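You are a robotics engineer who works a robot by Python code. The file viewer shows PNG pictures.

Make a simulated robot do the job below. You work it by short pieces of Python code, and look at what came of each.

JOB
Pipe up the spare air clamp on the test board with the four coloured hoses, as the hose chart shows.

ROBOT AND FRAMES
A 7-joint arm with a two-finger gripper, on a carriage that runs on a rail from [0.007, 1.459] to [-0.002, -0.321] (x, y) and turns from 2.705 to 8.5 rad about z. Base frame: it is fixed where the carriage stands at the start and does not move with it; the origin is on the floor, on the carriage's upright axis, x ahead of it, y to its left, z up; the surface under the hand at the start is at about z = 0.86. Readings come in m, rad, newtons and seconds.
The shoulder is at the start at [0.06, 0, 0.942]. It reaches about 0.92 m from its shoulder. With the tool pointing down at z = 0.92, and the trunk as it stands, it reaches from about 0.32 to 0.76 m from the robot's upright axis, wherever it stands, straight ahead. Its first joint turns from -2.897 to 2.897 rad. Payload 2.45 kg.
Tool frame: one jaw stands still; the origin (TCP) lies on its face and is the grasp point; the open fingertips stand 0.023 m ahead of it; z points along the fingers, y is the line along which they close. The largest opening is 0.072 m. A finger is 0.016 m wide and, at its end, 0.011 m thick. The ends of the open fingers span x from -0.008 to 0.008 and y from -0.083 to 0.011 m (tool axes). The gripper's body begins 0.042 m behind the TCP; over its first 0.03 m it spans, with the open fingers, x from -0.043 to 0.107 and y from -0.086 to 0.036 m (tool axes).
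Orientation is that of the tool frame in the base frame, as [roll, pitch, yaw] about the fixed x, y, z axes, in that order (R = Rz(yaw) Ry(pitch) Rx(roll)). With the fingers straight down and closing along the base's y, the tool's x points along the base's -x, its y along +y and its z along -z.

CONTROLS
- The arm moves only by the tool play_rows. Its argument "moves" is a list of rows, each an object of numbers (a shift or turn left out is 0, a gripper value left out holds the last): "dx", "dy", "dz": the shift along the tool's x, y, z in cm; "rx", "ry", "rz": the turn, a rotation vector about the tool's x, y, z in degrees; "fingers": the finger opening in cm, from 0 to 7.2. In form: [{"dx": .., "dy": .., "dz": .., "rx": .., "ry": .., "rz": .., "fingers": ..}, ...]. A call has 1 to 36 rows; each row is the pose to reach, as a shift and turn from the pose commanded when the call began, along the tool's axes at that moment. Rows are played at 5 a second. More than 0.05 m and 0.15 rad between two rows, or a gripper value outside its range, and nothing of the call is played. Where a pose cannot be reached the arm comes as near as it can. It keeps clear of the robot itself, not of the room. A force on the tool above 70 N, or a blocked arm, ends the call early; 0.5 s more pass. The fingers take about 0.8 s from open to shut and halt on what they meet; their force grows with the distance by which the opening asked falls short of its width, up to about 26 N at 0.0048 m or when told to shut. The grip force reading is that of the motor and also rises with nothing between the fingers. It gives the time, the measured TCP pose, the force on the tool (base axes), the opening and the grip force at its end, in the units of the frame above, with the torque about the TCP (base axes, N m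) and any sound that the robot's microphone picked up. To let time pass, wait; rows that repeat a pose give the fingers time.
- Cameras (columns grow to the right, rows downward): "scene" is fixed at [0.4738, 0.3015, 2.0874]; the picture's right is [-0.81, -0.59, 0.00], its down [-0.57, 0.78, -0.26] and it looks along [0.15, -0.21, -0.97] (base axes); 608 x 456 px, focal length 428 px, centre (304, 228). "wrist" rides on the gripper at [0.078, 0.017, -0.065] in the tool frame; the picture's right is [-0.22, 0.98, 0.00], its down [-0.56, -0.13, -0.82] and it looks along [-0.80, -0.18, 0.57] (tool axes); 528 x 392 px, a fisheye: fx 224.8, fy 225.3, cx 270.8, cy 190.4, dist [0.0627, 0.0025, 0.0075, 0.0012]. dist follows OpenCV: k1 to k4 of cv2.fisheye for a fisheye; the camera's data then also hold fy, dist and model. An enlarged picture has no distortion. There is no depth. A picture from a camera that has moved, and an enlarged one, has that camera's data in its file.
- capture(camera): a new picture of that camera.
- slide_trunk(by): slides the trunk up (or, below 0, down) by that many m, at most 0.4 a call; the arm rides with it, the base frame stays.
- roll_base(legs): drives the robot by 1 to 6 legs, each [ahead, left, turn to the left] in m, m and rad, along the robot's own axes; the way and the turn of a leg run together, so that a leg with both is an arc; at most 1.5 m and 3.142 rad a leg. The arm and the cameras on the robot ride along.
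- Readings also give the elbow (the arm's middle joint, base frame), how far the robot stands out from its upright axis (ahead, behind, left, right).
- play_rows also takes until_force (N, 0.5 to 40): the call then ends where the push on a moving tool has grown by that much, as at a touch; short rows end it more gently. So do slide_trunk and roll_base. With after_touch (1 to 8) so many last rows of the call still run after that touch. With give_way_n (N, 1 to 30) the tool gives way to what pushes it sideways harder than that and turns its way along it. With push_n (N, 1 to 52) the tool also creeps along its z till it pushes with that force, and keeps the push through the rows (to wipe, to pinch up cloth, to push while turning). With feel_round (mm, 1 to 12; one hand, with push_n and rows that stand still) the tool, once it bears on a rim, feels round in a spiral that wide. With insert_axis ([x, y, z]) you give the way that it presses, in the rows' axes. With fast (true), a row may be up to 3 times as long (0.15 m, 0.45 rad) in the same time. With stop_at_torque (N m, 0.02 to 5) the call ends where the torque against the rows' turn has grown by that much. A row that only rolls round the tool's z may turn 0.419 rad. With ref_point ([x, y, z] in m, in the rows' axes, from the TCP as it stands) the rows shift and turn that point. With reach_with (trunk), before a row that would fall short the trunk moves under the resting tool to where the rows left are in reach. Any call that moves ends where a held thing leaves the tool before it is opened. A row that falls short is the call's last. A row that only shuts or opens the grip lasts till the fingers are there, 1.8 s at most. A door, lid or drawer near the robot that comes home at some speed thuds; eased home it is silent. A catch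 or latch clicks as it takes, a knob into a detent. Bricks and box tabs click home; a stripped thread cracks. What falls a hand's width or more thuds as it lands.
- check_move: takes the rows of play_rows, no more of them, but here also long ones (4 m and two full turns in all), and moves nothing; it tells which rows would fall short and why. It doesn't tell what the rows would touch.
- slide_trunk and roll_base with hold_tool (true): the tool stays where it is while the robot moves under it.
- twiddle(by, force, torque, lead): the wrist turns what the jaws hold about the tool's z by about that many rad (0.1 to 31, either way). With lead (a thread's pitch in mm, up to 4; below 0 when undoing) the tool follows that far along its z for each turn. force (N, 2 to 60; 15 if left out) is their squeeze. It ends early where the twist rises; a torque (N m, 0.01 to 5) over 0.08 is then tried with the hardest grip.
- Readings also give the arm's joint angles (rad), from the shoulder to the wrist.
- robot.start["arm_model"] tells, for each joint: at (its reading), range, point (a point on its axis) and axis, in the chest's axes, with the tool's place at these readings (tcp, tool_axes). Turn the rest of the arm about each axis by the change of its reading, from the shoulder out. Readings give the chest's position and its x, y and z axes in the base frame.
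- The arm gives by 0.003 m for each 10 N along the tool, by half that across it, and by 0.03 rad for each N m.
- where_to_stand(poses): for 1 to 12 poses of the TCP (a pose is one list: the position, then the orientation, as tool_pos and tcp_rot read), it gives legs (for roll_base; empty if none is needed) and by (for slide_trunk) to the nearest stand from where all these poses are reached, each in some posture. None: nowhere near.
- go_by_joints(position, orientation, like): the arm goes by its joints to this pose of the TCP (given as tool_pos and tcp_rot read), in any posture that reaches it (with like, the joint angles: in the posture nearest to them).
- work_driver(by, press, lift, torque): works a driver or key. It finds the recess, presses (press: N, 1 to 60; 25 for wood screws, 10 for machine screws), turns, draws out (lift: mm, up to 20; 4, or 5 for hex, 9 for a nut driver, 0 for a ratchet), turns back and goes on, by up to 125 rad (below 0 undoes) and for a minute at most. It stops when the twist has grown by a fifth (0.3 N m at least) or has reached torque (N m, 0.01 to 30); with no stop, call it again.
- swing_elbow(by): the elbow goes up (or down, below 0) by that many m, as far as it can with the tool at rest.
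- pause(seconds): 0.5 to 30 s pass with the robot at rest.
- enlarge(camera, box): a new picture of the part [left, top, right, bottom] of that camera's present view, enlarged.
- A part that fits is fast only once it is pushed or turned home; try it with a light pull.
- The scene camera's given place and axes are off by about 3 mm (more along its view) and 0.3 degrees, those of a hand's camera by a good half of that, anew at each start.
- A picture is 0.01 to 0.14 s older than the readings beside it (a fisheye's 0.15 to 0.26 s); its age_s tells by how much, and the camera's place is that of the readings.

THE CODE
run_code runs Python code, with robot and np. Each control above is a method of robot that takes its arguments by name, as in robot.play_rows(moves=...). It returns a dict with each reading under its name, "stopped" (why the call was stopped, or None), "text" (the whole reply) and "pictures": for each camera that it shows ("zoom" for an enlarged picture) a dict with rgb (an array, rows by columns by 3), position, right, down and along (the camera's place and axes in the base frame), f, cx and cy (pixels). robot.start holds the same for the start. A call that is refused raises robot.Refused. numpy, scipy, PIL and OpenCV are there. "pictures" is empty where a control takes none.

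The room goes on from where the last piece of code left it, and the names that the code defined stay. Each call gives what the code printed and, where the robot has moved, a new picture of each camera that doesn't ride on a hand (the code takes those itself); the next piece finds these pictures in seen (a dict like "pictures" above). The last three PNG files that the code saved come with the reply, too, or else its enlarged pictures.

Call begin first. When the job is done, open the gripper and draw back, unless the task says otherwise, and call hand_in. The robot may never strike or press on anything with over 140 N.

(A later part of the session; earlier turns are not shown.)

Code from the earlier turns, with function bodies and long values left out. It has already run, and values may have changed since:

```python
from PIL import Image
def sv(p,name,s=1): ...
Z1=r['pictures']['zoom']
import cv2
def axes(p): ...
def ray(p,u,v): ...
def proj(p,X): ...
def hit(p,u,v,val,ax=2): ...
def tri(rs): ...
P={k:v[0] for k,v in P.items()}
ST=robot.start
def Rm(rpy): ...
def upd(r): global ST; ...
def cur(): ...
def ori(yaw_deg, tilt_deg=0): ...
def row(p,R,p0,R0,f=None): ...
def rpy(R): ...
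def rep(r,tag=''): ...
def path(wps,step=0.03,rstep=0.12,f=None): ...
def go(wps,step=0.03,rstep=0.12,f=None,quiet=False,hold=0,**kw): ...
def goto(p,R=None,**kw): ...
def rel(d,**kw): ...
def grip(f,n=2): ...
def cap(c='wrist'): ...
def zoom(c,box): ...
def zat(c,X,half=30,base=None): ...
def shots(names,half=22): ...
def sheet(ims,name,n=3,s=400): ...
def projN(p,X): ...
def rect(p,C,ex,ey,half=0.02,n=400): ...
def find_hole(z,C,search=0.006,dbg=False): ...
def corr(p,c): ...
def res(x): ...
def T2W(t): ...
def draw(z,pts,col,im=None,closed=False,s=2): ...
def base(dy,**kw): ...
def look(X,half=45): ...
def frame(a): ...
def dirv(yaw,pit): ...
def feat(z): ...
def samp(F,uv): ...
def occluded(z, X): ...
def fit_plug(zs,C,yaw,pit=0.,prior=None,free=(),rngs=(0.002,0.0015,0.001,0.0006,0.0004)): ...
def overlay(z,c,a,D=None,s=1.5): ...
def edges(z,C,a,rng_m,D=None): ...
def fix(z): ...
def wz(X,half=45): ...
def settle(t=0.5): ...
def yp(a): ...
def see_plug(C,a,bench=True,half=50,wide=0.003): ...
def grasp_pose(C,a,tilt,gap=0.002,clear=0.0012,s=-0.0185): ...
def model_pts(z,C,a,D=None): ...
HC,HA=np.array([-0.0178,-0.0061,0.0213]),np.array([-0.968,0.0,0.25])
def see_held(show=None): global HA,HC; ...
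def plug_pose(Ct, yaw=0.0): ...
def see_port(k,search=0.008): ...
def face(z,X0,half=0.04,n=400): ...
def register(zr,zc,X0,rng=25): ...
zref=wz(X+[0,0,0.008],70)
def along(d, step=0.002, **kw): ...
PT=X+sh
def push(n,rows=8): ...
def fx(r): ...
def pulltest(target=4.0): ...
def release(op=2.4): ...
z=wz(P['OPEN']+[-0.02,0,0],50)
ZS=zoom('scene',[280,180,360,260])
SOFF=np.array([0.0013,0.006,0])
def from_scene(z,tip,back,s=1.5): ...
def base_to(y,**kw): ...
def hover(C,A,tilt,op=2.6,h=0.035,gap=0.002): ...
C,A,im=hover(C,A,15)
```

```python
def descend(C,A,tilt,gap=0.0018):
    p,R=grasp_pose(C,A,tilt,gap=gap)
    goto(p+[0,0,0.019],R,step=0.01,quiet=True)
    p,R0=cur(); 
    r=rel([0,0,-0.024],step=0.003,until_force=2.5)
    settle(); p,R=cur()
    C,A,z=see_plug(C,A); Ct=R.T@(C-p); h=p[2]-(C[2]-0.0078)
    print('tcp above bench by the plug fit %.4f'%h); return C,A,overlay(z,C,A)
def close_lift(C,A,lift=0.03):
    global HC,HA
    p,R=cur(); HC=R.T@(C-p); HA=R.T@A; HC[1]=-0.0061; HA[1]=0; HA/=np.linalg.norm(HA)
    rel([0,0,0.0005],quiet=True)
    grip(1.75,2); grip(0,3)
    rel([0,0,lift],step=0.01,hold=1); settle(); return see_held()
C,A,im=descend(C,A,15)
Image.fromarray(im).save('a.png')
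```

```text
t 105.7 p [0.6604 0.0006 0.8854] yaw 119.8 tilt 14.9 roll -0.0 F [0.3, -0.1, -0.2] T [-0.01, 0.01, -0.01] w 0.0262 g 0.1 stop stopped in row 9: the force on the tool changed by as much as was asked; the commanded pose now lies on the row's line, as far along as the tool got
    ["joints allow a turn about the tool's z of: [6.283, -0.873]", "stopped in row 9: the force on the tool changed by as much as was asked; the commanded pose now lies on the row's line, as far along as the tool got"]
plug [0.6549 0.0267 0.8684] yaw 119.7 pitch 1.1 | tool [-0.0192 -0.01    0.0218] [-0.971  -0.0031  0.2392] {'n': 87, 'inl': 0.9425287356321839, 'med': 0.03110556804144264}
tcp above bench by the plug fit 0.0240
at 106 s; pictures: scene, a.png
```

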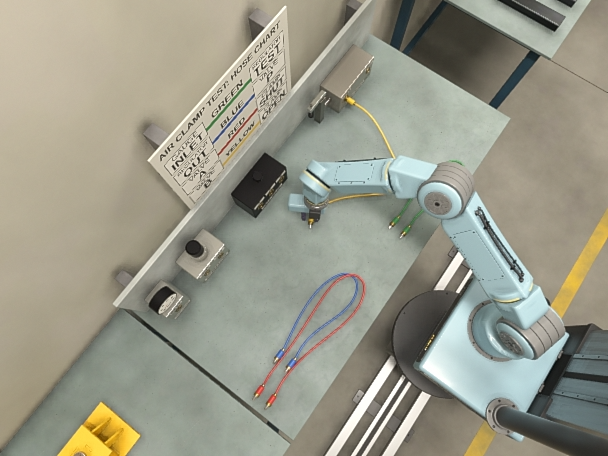

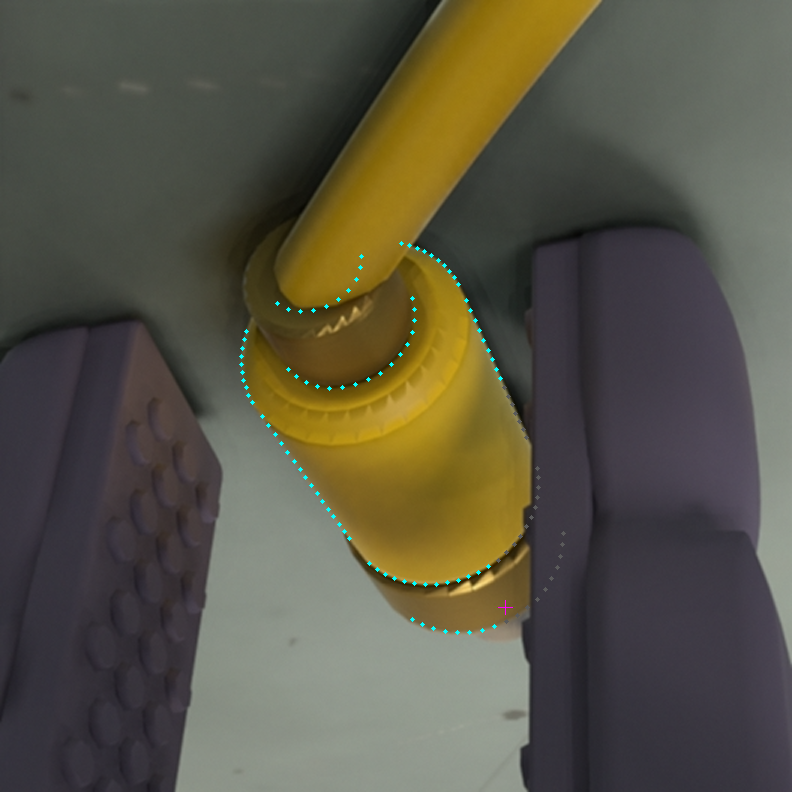

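```python
def close_lift(C,A,lift=0.03):
    global HC,HA
    p,R=cur(); HC=R.T@(C-p); HA=R.T@A; dy=min(0,HC[1]+0.008); HC[1]=-0.0061; HA[1]=0; HA/=np.linalg.norm(HA)
    rel(np.array([0,0,0.0005])+R@[0,dy,0],quiet=True)
    grip(1.75,2); grip(0,3)
    rel([0,0,lift],step=0.01,hold=1); settle(); return see_held()
im0=close_lift(C,A)
def view_port(k,off=(-0.04,0.014,-0.004)):
    global zref,XP
    see_held()
    p,R=plug_pose(P[k]+np.array(off)); goto(p,R,step=0.015,hold=2); settle()
    im0=see_held(); XP,s,im,z=see_port(k); zref=wz(XP+[0,0,0.008],70); return im0,im
go([([0.68,-0.01,0.94],ori(60,15)),([0.70,-0.01,0.94],ori(0,15))],step=0.02,rstep=0.1)
i1,i2=view_port('B'); sheet([im0,i1,i2,cap()],'a.png',2,600)
```

```text
grip t 107.5 p [0.6607 0.0012 0.8846] yaw 119.8 tilt 14.9 roll -0.0 F [0.1, 0.0, 0.7] T [-0.01, 0.01, 0.01] w 0.0182 g 0.0 stop None
    ['mean force: [-0.04, 0.13, 0.2]', "joints allow a turn about the tool's z of: [6.283, -0.873]"]
grip t 108.5 p [0.6607 0.0012 0.8846] yaw 119.8 tilt 14.9 roll -0.0 F [-0.3, 1.3, 0.1] T [0.0, 0.01, -0.01] w 0.0137 g 26.1 stop None
    ['mean force: [-0.23, 0.1, -0.09]', "joints allow a turn about the tool's z of: [6.283, -0.873]"]
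 t 109.6 p [0.6621 0.0022 0.9149] yaw 119.8 tilt 14.9 roll -0.0 F [0.1, -0.3, 0.0] T [0.01, 0.01, -0.02] w 0.0137 g 25.9 stop None
    ["joints allow a turn about the tool's z of: [6.283, -0.873]"]
held [-0.0194 -0.0065  0.0222] lean 13.7 side -0.2 {'n': 70, 'inl': 0.9, 'med': 0.04281022478838763}
 t 115.0 p [ 0.7004 -0.0119  0.9381] yaw -0.1 tilt 14.6 roll 0.1 F [0.0, 0.5, -0.8] T [0.0, -0.01, 0.0] w 0.0137 g 25.4 stop None
    ["joints allow a turn about the tool's z of: [4.189, -3.316]"]
held [-0.0189 -0.0063  0.022 ] lean 14.8 side 0.0 {'n': 64, 'inl': 0.90625, 'med': 0.04666511747626339}
 t 116.2 p [ 0.7314 -0.0028  0.9293] yaw -0.0 tilt 15.0 roll 0.0 F [0.5, -1.1, -0.9] T [-0.01, 0.0, 0.03] w 0.0137 g 25.6 stop None
    ['mean force: [0.28, 0.1, -0.74]', "joints allow a turn about the tool's z of: [4.189, -3.316]"]
held [-0.0187 -0.0062  0.0219] lean 14.8 side -0.1 {'n': 66, 'inl': 0.9090909090909091, 'med': 0.050500053814019376}
port B [ 0.797  -0.0234  0.9159] score 25.7
at 117 s; pictures: scene, a.png
```

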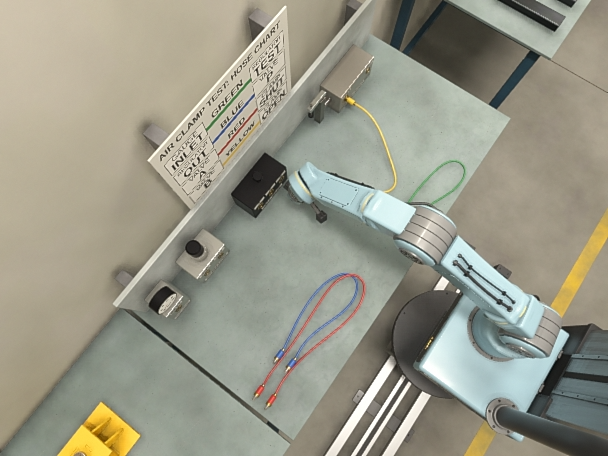

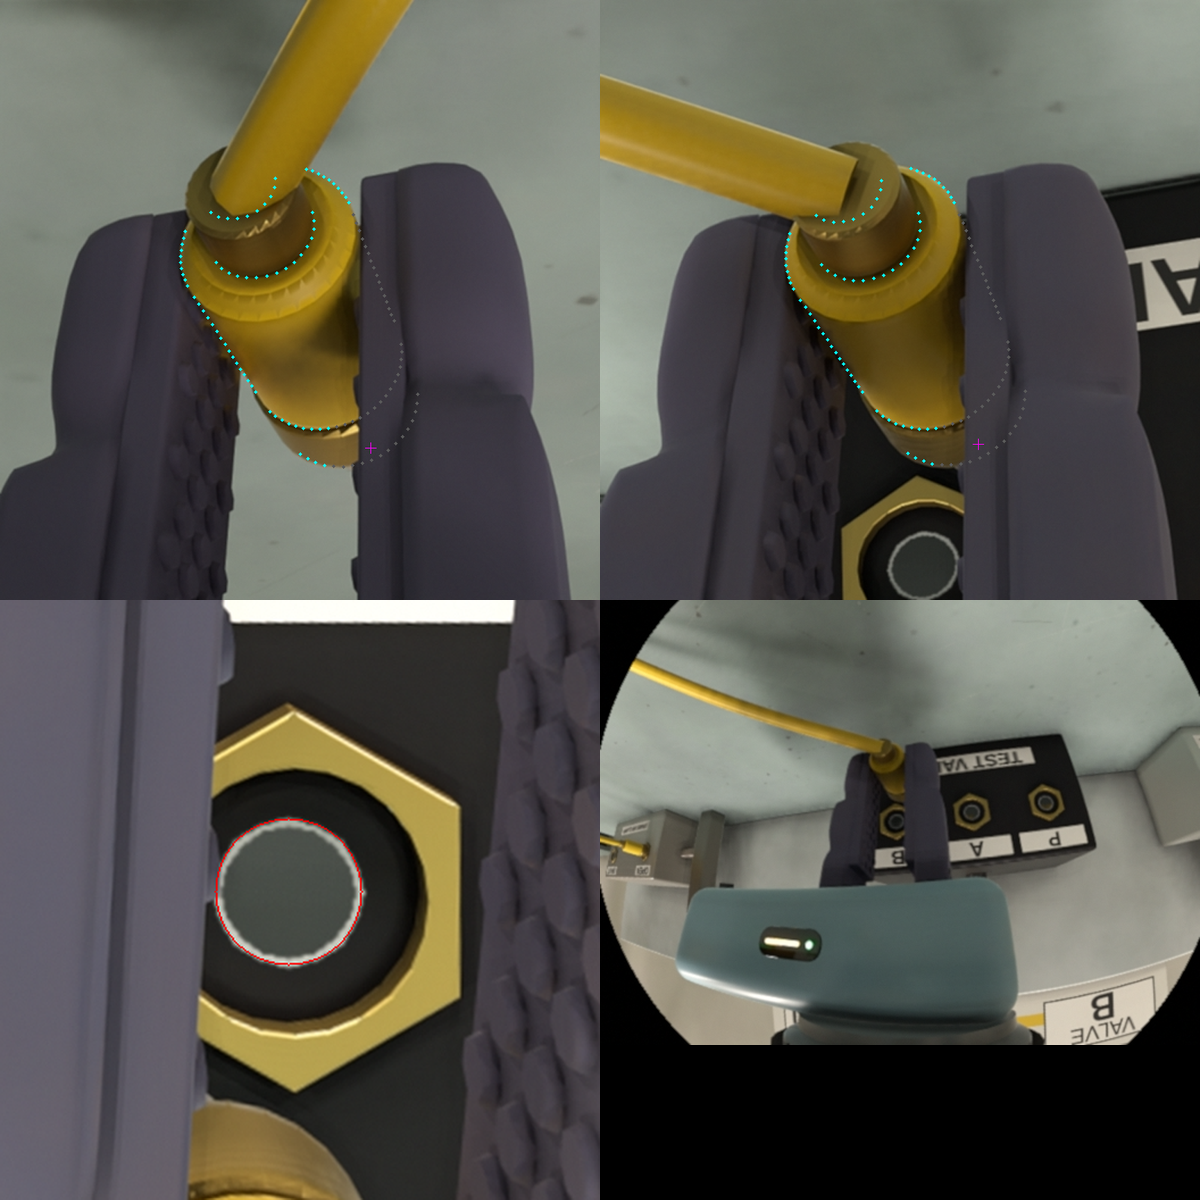

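```python
def align(tol=0.0008):
    global PT
    p,R=plug_pose(XP+[-0.019,0,0]); goto(p,R,step=0.008,hold=2,quiet=True)
    for it in range(4):
        settle(); zc=wz(XP+[0,0,0.008],70); sh,sc,vis=register(zref,zc,XP); PT=XP+sh; e=T2W(HC)-PT
        print('  shift',sh,'ncc %.2f'%sc,'plug-port',e,'axis',cur()[1]@HA)
        if sc<0.3: print('poor match'); return False,vis
        if np.linalg.norm(e[1:])<tol: return True,vis
        rel([0,-e[1],-e[2]],hold=2,quiet=True)
    return np.linalg.norm(e[1:])<0.0012,vis
ok,vis=align(); Image.fromarray(vis).resize((1200,600)).save('a.png')
if ok:
    r=along(0.019,until_force=6)
    Image.fromarray(see_held()).save('b.png')
```

```text
shift [ 0.      0.005  -0.0002] ncc 0.99 plug-port [-0.0176 -0.004   0.001 ] axis [ 1.     -0.0017  0.0032]
  shift [ 0.     -0.0004 -0.0008] ncc 0.98 plug-port [-0.0175  0.0048 -0.0004] axis [ 1.     -0.0017  0.0032]
  shift [0.     0.005  0.0004] ncc 1.00 plug-port [-0.0194 -0.0052  0.0008] axis [ 1.     -0.0017  0.0032]
  shift [ 0.     -0.0004 -0.0002] ncc 0.99 plug-port [-0.0182  0.0046 -0.0007] axis [ 1.     -0.0017  0.0032]
at 123 s; pictures: scene, a.png
```

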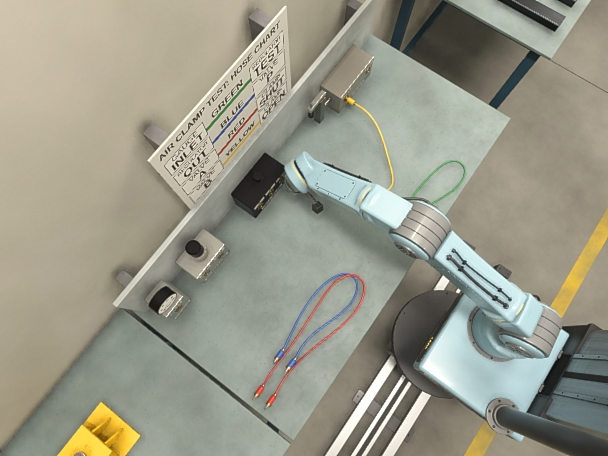

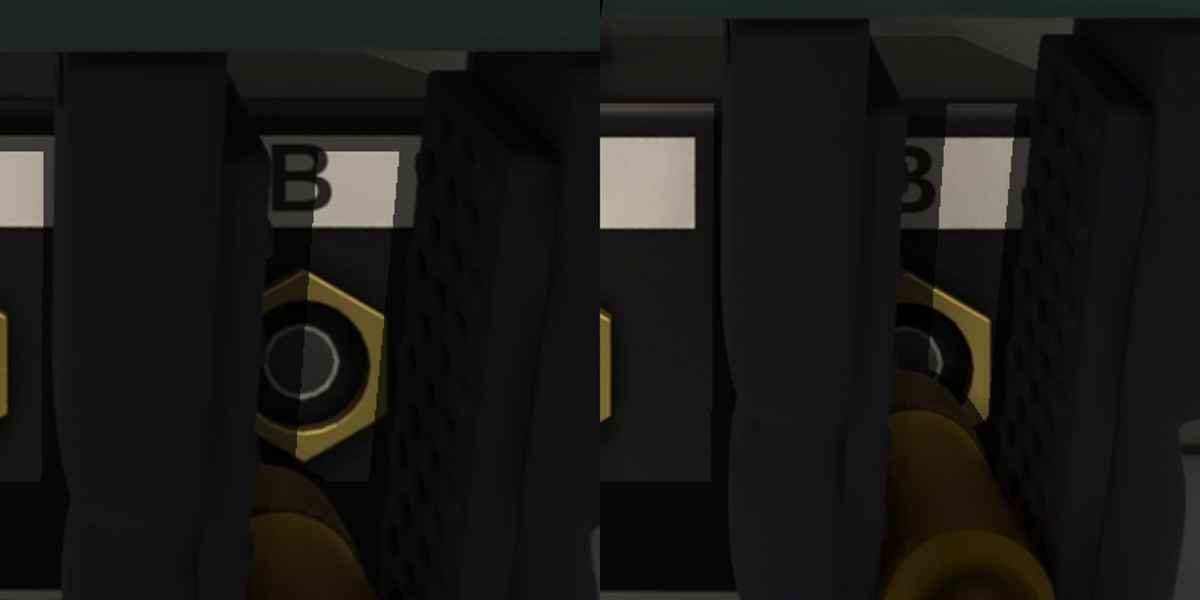

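```python
def face(z,X0,half=0.04,n=400):
    C=np.array(X0)+[0,0,0.008]; s=(np.arange(n)-n/2)*2*half/n
    X=C+s[None,:,None]*np.array([0,-1,0])+s[:,None,None]*np.array([0,0,-1]); im=rect(z,C,[0,-1,0],[0,0,-1],half,n)
    Xf=X.reshape(-1,3); o=z['tR'].T@(z['position']-z['tp']); Xt=(Xf-z['tp'])@z['tR']; d=Xt-o; m=np.zeros(len(Xf),bool)
    for lo,hi in (([-0.0085,0.0007,-0.045],[0.008,0.0145,0.025]),([-0.008,-z['g']-0.016,-0.045],[0.0095,-z['g']-0.0002,0.025]),([-0.0,-0.09,-0.08],[0.023,0.04,-0.041])):
        t0=(np.array(lo)-o)/d; t1=(np.array(hi)-o)/d; m|=np.minimum(t0,t1).max(1)<np.maximum(t0,t1).min(1)
    dn=d/np.linalg.norm(d,axis=1)[:,None]
    for s_,r_ in [(s_,0.009) for s_ in np.linspace(-0.06,-0.004,20)]+[(0.006,0.0045),(0.011,0.0045)]:
        m|=np.linalg.norm(np.cross(HC+HA*s_-o,dn),axis=1)<r_
    uv=projN(z,Xf); m|=(uv.min(1)<3)|(uv.max(1)>z['rgb'].shape[0]-3)
    m|=(Xf[:,2]>X0[2]+0.032)|(Xf[:,2]<X0[2]-0.016)
    return im,~m.reshape(n,n)
def register(zr,zc,X0,rng=20):
    (a,ma),(b,mb)=face(zr,X0),face(zc,X0)
    def gr(im):
        g=cv2.GaussianBlur(np.log(im.astype(np.float32).mean(2)+25),(0,0),1.2); G=np.stack(np.gradient(g),-1)
        return G/np.sqrt((G**2).sum(2,keepdims=True)+0.03**2)
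    er=lambda m:cv2.erode(m.astype(np.uint8),np.ones((5,5),np.uint8)).astype(np.float32)
    ma2,mb2=er(ma),er(mb); ga,gb=gr(a)*ma2[...,None],gr(b)*mb2[...,None]
    from scipy.signal import fftconvolve
    cc=lambda u,v:fftconvolve(v,u[::-1,::-1],'full')[399-rng:400+rng,399-rng:400+rng]
    num=cc(ga[...,0],gb[...,0])+cc(ga[...,1],gb[...,1]); den=np.sqrt(np.maximum(cc((ga**2).sum(2),mb2)*cc(ma2,(gb**2).sum(2)),1e-9))
    sc=num/den; tot=sc*np.maximum(num,0); j,i=np.unravel_index(tot.argmax(),sc.shape)
    sh=np.array([0,-(i-rng)*0.0002,-(j-rng)*0.0002])
    vis=np.concatenate([a*(0.45+0.55*ma[...,None]),b*(0.45+0.55*mb[...,None])],1); vis=np.clip(vis*1.5,0,255).astype(np.uint8)
    cv2.circle(vis,(200,240),25,(255,0,0),1); cv2.circle(vis,(600+i-rng,240+j-rng),25,(255,0,0),1)
    return sh,float(sc[j,i]),vis
def align(tol=0.0008,move=True):
    global PT
    if move:
        p,R=plug_pose(XP+[-0.019,0,0]); goto(p,R,step=0.008,hold=2,quiet=True)
    for it in range(3):
        settle(); zc=wz(XP+[0,0,0.008],70); sh,sc,vis=register(zref,zc,XP); PT=XP+sh; e=T2W(HC)-PT
        print('  shift',sh,'ncc %.2f'%sc,'plug-port',e,'axis',cur()[1]@HA)
        if sc<0.3 or np.abs(sh).max()>0.0037: print('poor match'); return False,vis
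        if np.linalg.norm(e[1:])<tol: return True,vis
        if it<2: rel([0,-e[1]*0.9,-e[2]*0.9],hold=2,quiet=True)
    return np.linalg.norm(e[1:])<0.0012,vis
ok,vis=align(move=False); Image.fromarray(vis).resize((1400,700)).save('a.png'); print(ok)
```

```text
shift [0.     0.0002 0.0002] ncc 0.81 plug-port [-0.0173 -0.0002  0.0006] axis [ 1.     -0.0017  0.0032]
True
at 124 s; pictures: scene, a.png
```

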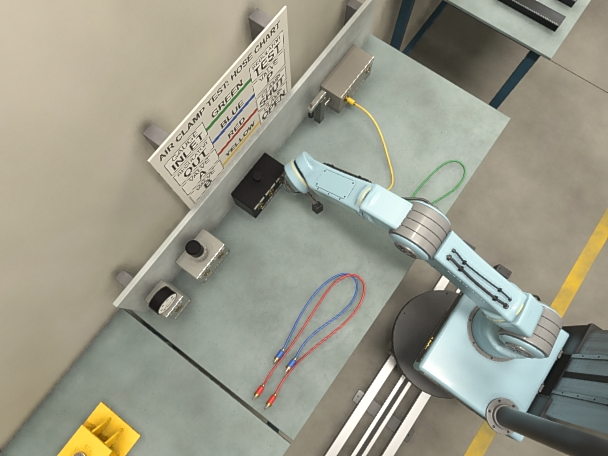

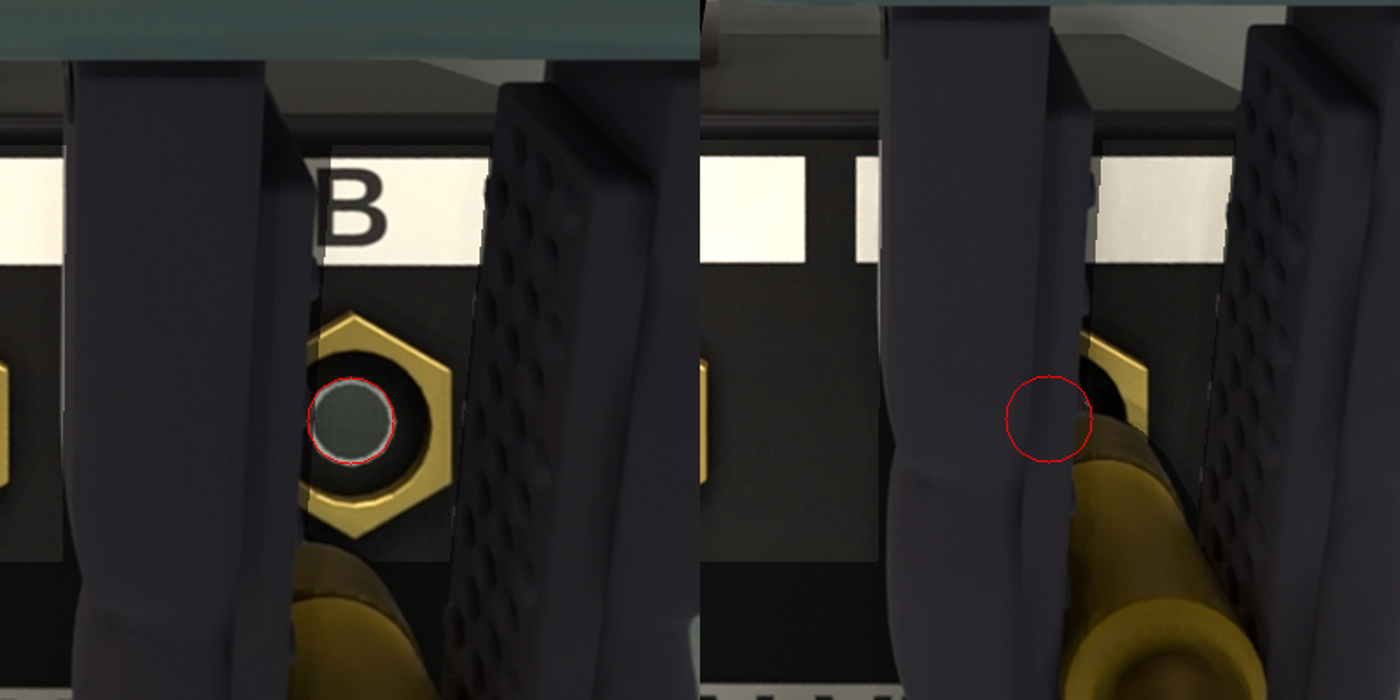

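```python
def insert():
    r=along(0.017,until_force=6)
    d=(T2W(HC)-PT)[0]
    if d<-0.0128: print('stopped on the rim?',d); return False
    r=push(12,4)
    if np.linalg.norm(r['force'][1:])>6: print('side load'); return False
    r=push(22,8); snap='snap' in r['text']
    if not snap: r=push(26,6); snap='snap' in r['text']
    print('snap',snap)
    F=pulltest(); print('pull',F,'collar',T2W(HC)-PT)
    return snap and F[0]>3.5
ok=insert(); Image.fromarray(see_held()).save('a.png'); print(ok)
```

```text
along t 125.7 p [ 0.7674 -0.0182  0.9324] yaw -0.1 tilt 14.8 roll 0.0 F [3.4, -0.9, -1.2] T [0.01, -0.05, 0.04] w 0.0137 g 25.9 stop stopped in row 8: the force on the tool changed by as much as was asked; the commanded pose now lies on the row's line, as far along as the tool got
    ["joints allow a turn about the tool's z of: [4.014, -3.142]", "stopped in row 8: the force on the tool changed by as much as was asked; the commanded pose now lies on the row's line, as far along as the tool got"]
    collar-port [-0.0059 -0.0013 -0.0001]
push t 126.8 p [ 0.7687 -0.0187  0.932 ] yaw -0.4 tilt 14.2 roll 0.1 F [-10.2, -0.5, -0.6] T [0.03, 0.22, -0.08] w 0.0137 g 26.2 stop None
    ['mean force: [-6.46, 0.0, -1.49]', "joints allow a turn about the tool's z of: [4.014, -3.142]"]
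    collar-port [-0.0048 -0.0019 -0.0008]
push t 128.7 p [ 0.7751 -0.018   0.9323] yaw -0.4 tilt 13.6 roll 0.0 F [-20.2, 0.2, -1.4] T [0.03, 0.36, -0.12] w 0.0137 g 26.3 stop None
    ['mean force: [-13.78, -0.45, -1.58]', "joints allow a turn about the tool's z of: [3.84, -2.967]", 'heard: snap']
    collar-port [ 0.0014 -0.0012 -0.0007]
snap True
  back 2.5 mm F [-12.51   0.88  -0.43] collar [ 0.0015 -0.0011 -0.0007] [] None
  back 2.5 mm F [-3.98  0.24 -1.96] collar [ 0.0014 -0.0012 -0.0007] [] None
  back 1.4 mm F [-0.04 -0.07 -2.58] collar [ 0.0014 -0.0012 -0.0007] [] None
  back 0.8 mm F [ 2.74  0.51 -2.58] collar [ 0.0014 -0.0012 -0.0007] [] None
  back 0.6 mm F [ 4.73 -0.08 -2.53] collar [ 0.0014 -0.0012 -0.0007] [] None
pull [ 4.73 -0.08 -2.53] collar [ 0.0014 -0.0012 -0.0007]
held [-0.0185 -0.0062  0.0218] lean 15.0 side -0.3 {'n': 66, 'inl': 0.8787878787878788, 'med': 0.042640488628286864}
True
at 133 s; pictures: scene, a.png
```

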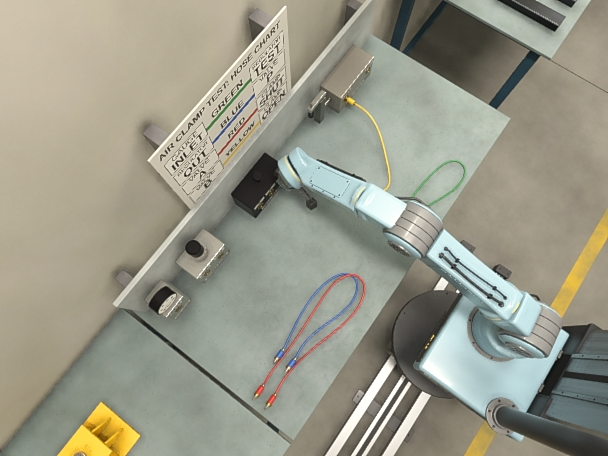

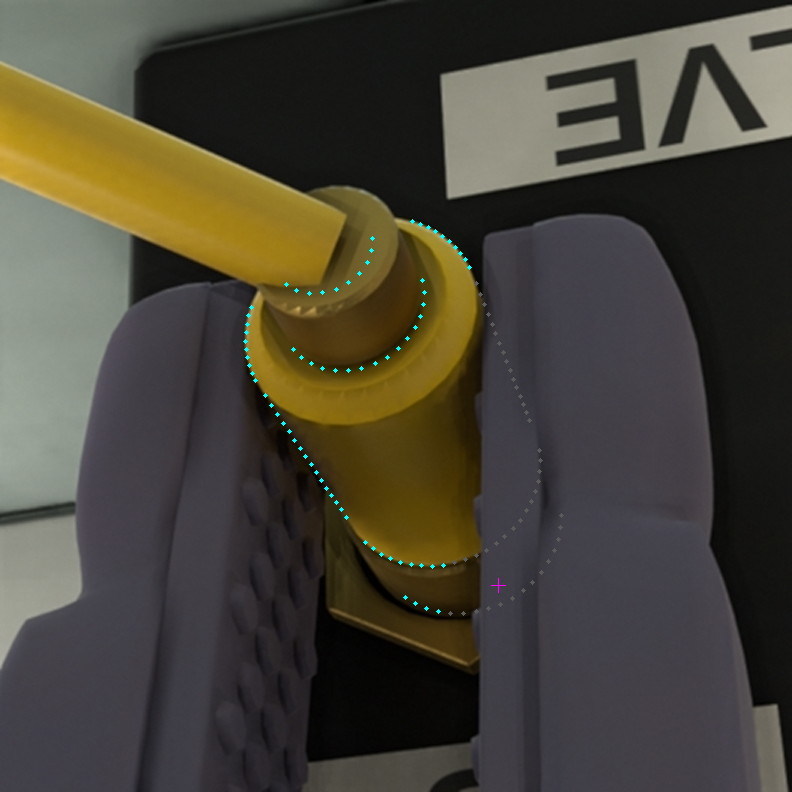

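```python
release(2.2)
settle(); z=wz(P['B']+[-0.02,0,0],50); sv(z,'a.png',1.2)
goto([0.62,-0.05,1.05],ori(20,15))
ZS=zoom('scene',[230,250,390,420]); sv(ZS,'b.png',1.5)
```

```text
grip t 134.8 p [ 0.7752 -0.0178  0.9322] yaw -0.1 tilt 14.6 roll 0.1 F [-1.5, 1.4, 0.7] T [0.02, 0.01, 0.04] w 0.0216 g 0.1 stop None
    ['mean force: [-0.49, 1.14, 0.12]', "joints allow a turn about the tool's z of: [4.014, -3.142]"]
 t 136.6 p [ 0.752  -0.0167  0.9981] yaw -0.2 tilt 14.6 roll -0.0 F [-0.5, 0.0, 0.3] T [-0.02, 0.05, 0.04] w 0.0216 g 0.1 stop None
    ["joints allow a turn about the tool's z of: [4.189, -3.142]"]
 t 138.5 p [ 0.6204 -0.0458  1.0476] yaw 20.2 tilt 15.5 roll -0.3 F [-0.5, 0.5, -0.2] T [0.02, -0.01, -0.03] w 0.0216 g 0.0 stop None
    ["joints allow a turn about the tool's z of: [5.585, -2.967]"]
at 138 s; pictures: scene, a.png, b.png
```

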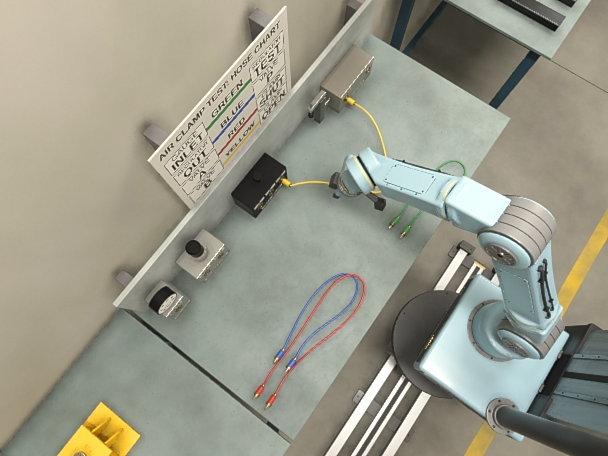

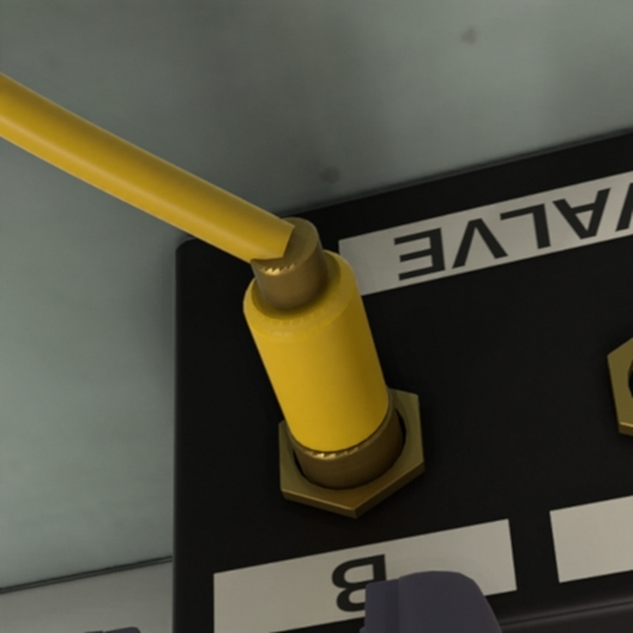

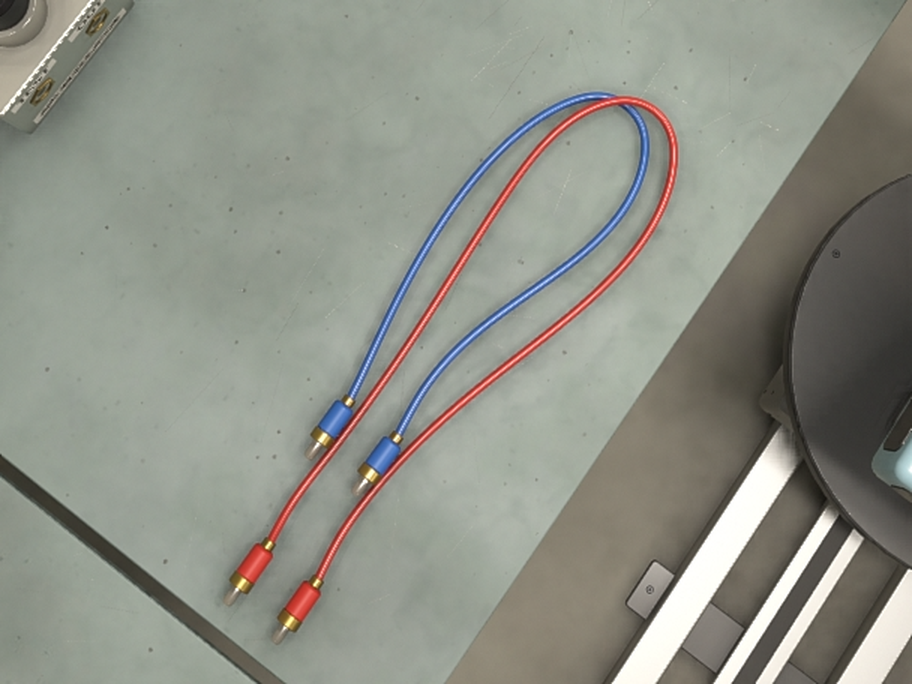

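```python
C,A=from_scene(Z1,(252,533),(333,412))
base_to(0.14)
C,A,im=hover(C,A,15); Image.fromarray(im).save('a.png'); print(ST['joint angles']); sv(cap(),'b.png',1.5)
```

```text
scene plug [0.4959 0.4962 0.8685] yaw 91.7 len 0.0485
base t 140.1 p [0.6204 0.1212 1.0485] yaw 20.0 tilt 15.4 roll -0.4 F [-0.7, 0.3, 0.6] T [-0.01, -0.01, 0.0] w 0.0216 g 0.0 stop None
  base at [-0.0031, 0.1411, -0.01]
 t 144.4 p [0.4868 0.4702 0.9201] yaw 91.6 tilt 14.9 roll -0.1 F [0.3, -0.1, -0.2] T [0.01, 0.03, 0.03] w 0.0254 g 0.0 stop None
    ["joints allow a turn about the tool's z of: [6.109, -2.443]"]
plug [0.4972 0.496  0.868 ] yaw 89.8 pitch 1.2 | tool [-0.0112 -0.011   0.0571] [-0.9709 -0.0298  0.2375] {'n': 117, 'inl': 0.9487179487179487, 'med': 0.05548583089135407}
[-0.316, 0.73, 0.412, 1.801, -0.26, 0.592, -1.058]
at 145 s; pictures: scene, a.png, b.png
```

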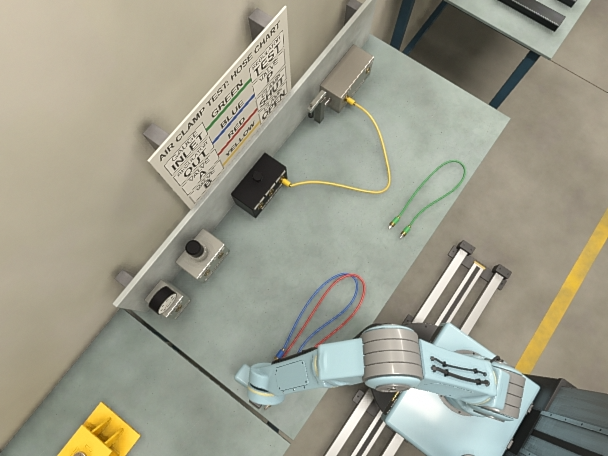

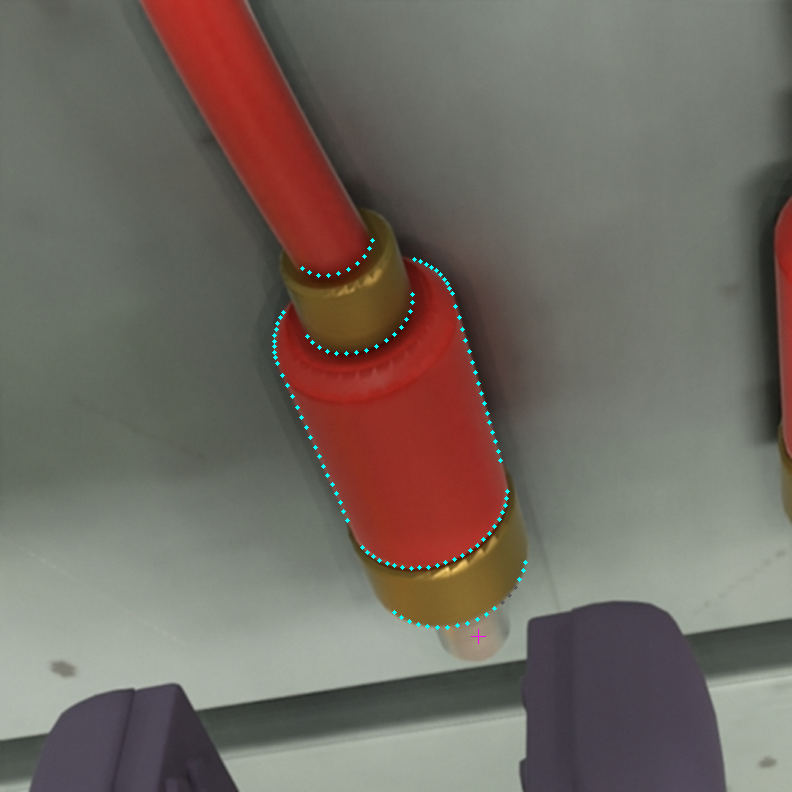

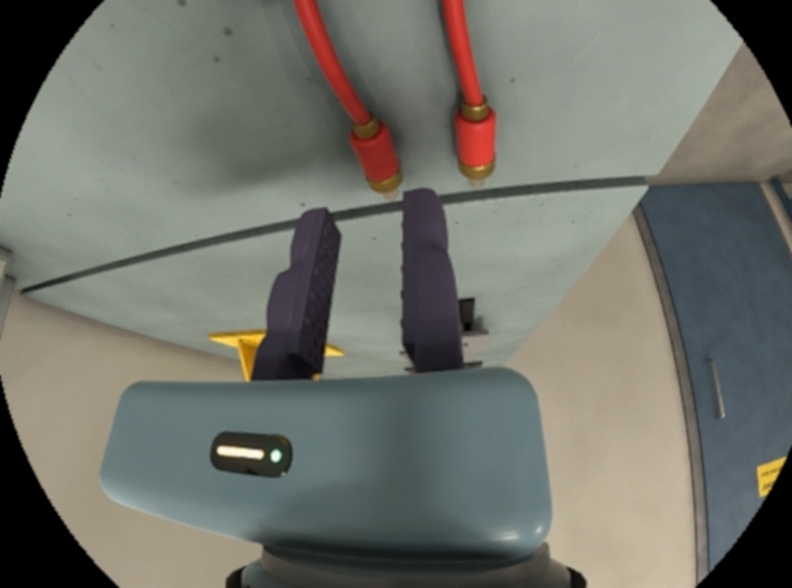

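```python
C,A,im=descend(C,A,15)
p,R=cur(); Ct=R.T@(C-p); print(Ct)
if abs(Ct[2]-0.0215)<0.002 and -0.0125<Ct[1]<-0.007:
    im0=close_lift(C,A); sheet([im,im0],'a.png',2,600)
    go([([0.49,0.44,1.0],ori(88,15)),([0.60,0.36,1.0],ori(65,15))],step=0.02,rstep=0.08)
else: Image.fromarray(im).save('a.png')
```

```text
t 148.3 p [0.4898 0.4767 0.8852] yaw 90.4 tilt 15.2 roll 0.1 F [0.5, -0.1, 0.2] T [0.0, -0.01, 0.01] w 0.0254 g 0.0 stop stopped in row 9: the force on the tool changed by as much as was asked; the commanded pose now lies on the row's line, as far along as the tool got
    ["joints allow a turn about the tool's z of: [5.411, -2.618]", "stopped in row 9: the force on the tool changed by as much as was asked; the commanded pose now lies on the row's line, as far along as the tool got"]
plug [0.4952 0.4961 0.8683] yaw 90.4 pitch 1.5 | tool [-0.0152 -0.0082  0.0207] [-0.9715 -0.0004  0.2369] {'n': 88, 'inl': 0.9090909090909091, 'med': 0.05339440916776731}
tcp above bench by the plug fit 0.0238
[-0.0152 -0.0082  0.0207]
grip t 149.9 p [0.4873 0.4745 0.8848] yaw 90.4 tilt 15.2 roll 0.2 F [0.0, 0.7, 0.2] T [-0.03, 0.01, 0.0] w 0.0178 g 0.0 stop None
    ['mean force: [-0.08, -0.03, 0.2]', "joints allow a turn about the tool's z of: [5.411, -2.618]"]
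grip t 151.1 p [0.4874 0.4745 0.8849] yaw 90.4 tilt 15.2 roll 0.2 F [0.2, -0.6, -0.6] T [-0.02, 0.0, 0.01] w 0.0144 g 25.8 stop None
    ['mean force: [0.2, -0.24, 0.01]', "joints allow a turn about the tool's z of: [5.411, -2.618]"]
 t 152.4 p [0.4868 0.4763 0.9146] yaw 90.3 tilt 15.2 roll 0.2 F [-0.4, 0.2, 0.5] T [-0.01, 0.01, 0.01] w 0.0144 g 25.9 stop None
    ["joints allow a turn about the tool's z of: [6.109, -2.618]"]
held [-0.0156 -0.0068  0.0217] lean 14.5 side 0.8 {'n': 81, 'inl': 0.9382716049382716, 'med': 0.053046908537711615}
 t 156.8 p [0.5989 0.3584 1.0004] yaw 64.9 tilt 15.2 roll 0.1 F [0.5, -0.6, -0.8] T [0.01, -0.03, -0.01] w 0.0144 g 25.9 stop None
    ["joints allow a turn about the tool's z of: [5.76, -2.443]"]
at 157 s; pictures: scene, a.png
```

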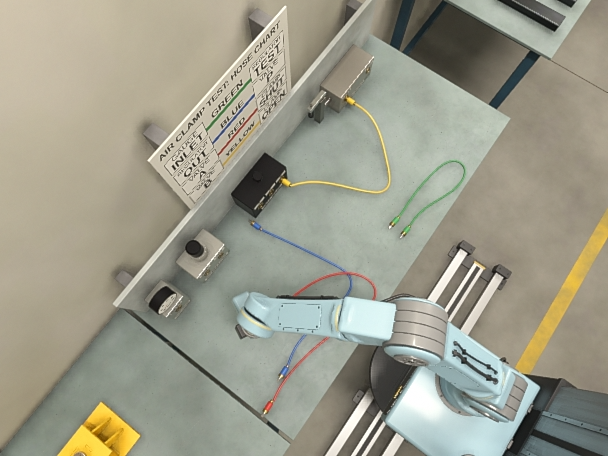

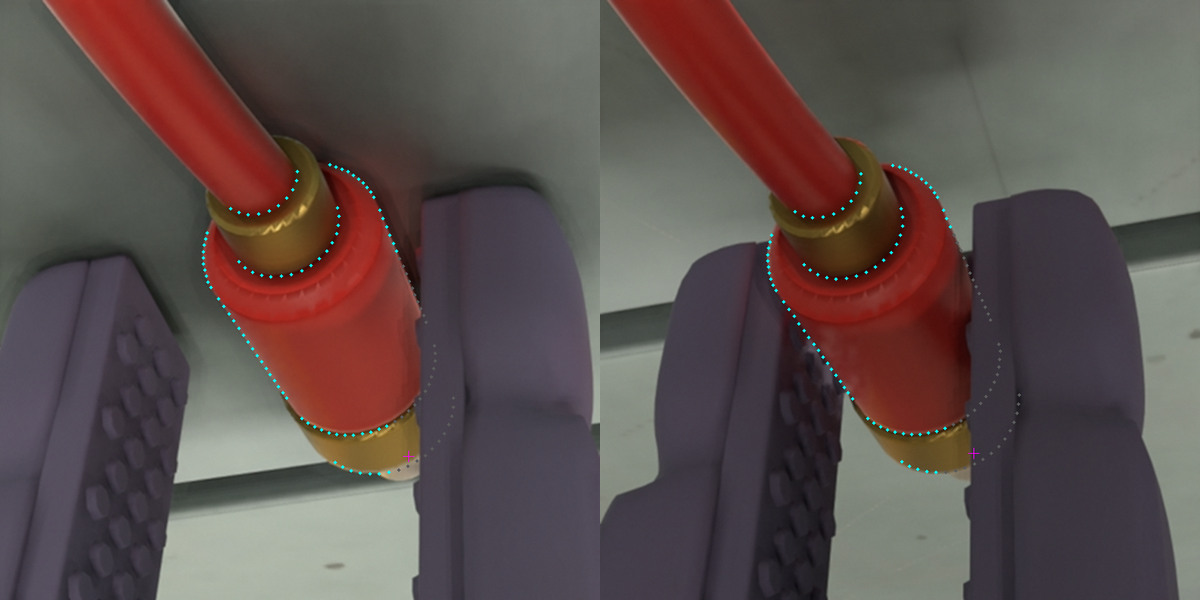

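```python
settle(1.0)
ZS=zoom('scene',[200,190,420,430]); sv(ZS,'a.png',1.7)
z=zoom('scene',[225,190,295,260]); sv(z,'b.png',1.3)
Image.fromarray(see_held()).save('c.png')
```

```text
held [-0.0156 -0.0068  0.0217] lean 14.4 side 0.8 {'n': 81, 'inl': 0.9012345679012346, 'med': 0.04602872728093679}
at 163 s; pictures: scene, a.png, b.png, c.png
```

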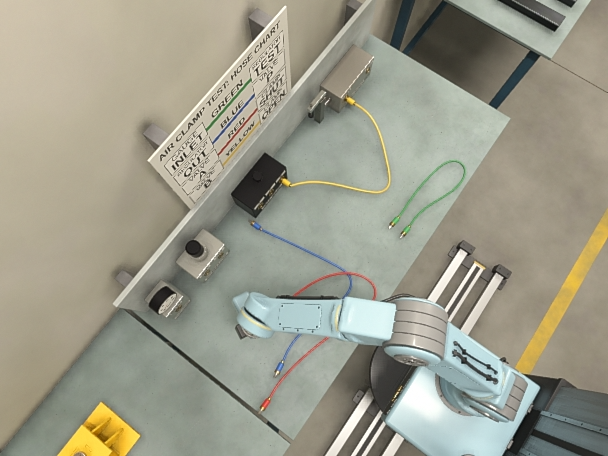

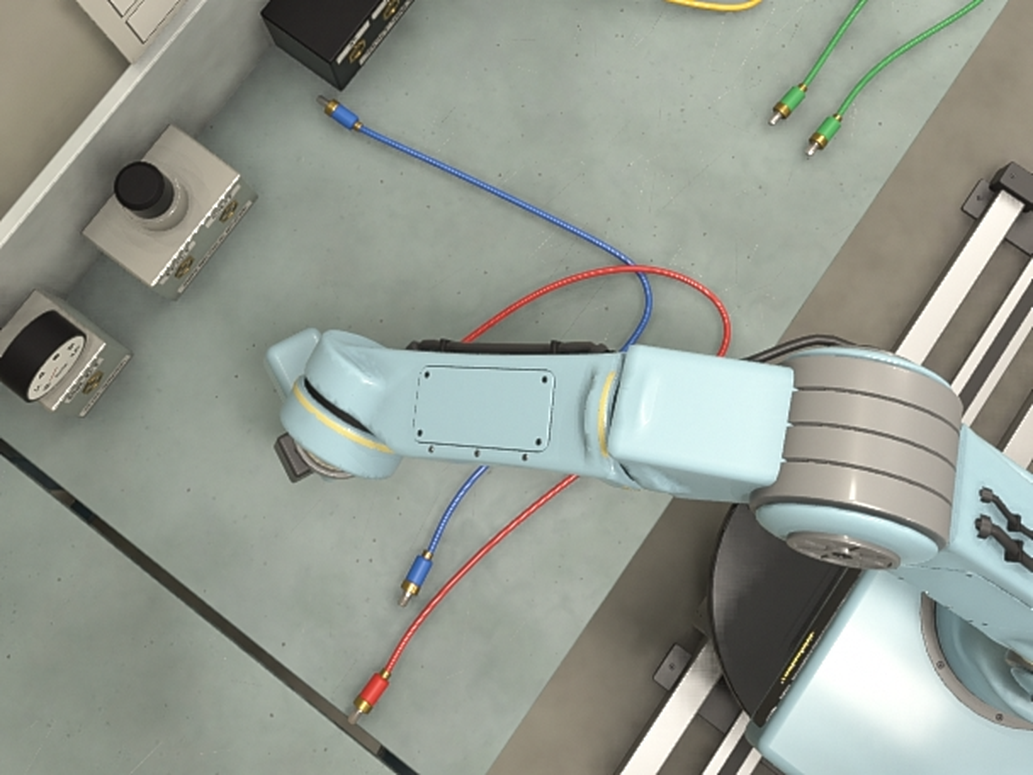

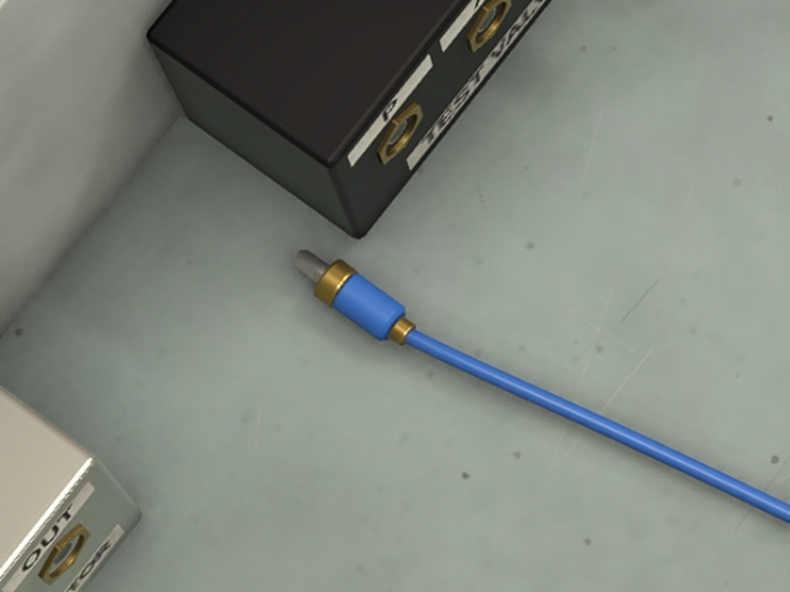

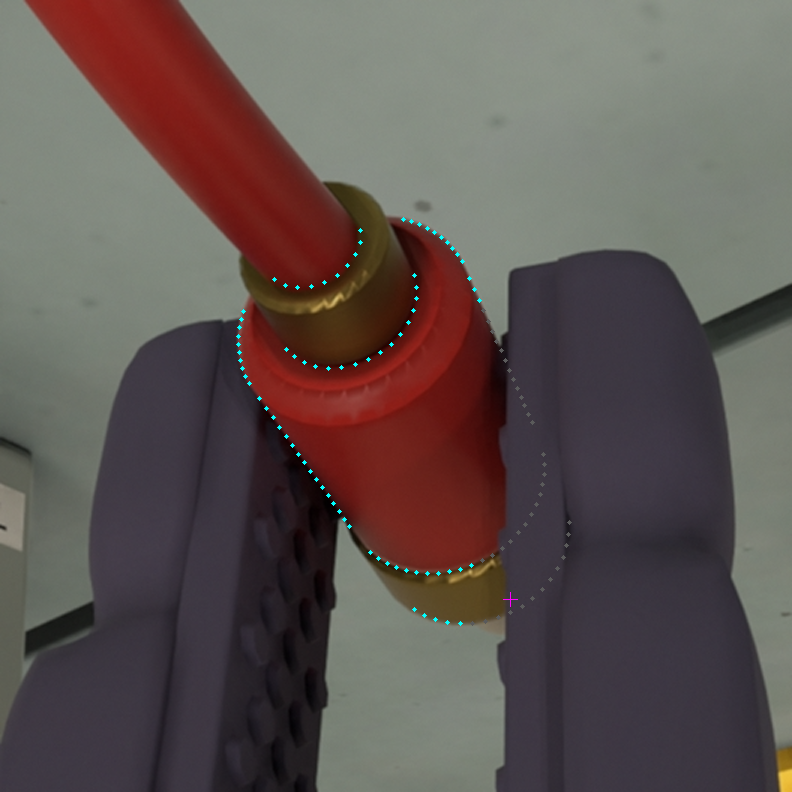

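```python
go([([0.68,0.22,1.0],ori(35,15)),([0.71,0.07,0.97],ori(0,15))],step=0.02,rstep=0.08)
def plug_pose(Ct,yaw=0.):
    lean=np.degrees(np.arctan2(HA[2],-HA[0])); R=ori(yaw-np.degrees(HA[1]),lean); return np.array(Ct)-R@HC,R
i1,i2=view_port('A'); sheet([i1,i2,cap()],'a.png',2,600); print(ST['joint angles'])
```

```text
t 170.2 p [0.7095 0.0709 0.9716] yaw -0.4 tilt 15.4 roll -0.1 F [-0.3, -0.6, 0.2] T [0.04, 0.0, 0.0] w 0.0144 g 26.4 stop None
    ["joints allow a turn about the tool's z of: [4.363, -3.142]"]
held [-0.0155 -0.0067  0.0213] lean 13.7 side 1.3 {'n': 79, 'inl': 0.7974683544303798, 'med': 0.05906616294660553}
 t 172.6 p [0.7384 0.0447 0.9255] yaw -1.2 tilt 13.5 roll -0.0 F [-1.2, 0.2, -0.2] T [-0.03, -0.02, 0.03] w 0.0144 g 25.4 stop None
    ['mean force: [0.48, -0.45, -0.55]', "joints allow a turn about the tool's z of: [4.363, -2.967]"]
code21:6: RuntimeWarning: invalid value encountered in arccos
  ph=np.arccos(r/dist); s=np.linspace(sa,sb,m)[:,None]
held [-0.0152 -0.0066  0.0213] lean 14.5 side 1.1 {'n': 80, 'inl': 0.875, 'med': 0.07597590207162319}
port A [0.797  0.027  0.9151] score 7.3
[0.093, 0.942, -0.079, 1.216, -0.101, 0.881, -0.438]
at 174 s; pictures: scene, a.png
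```

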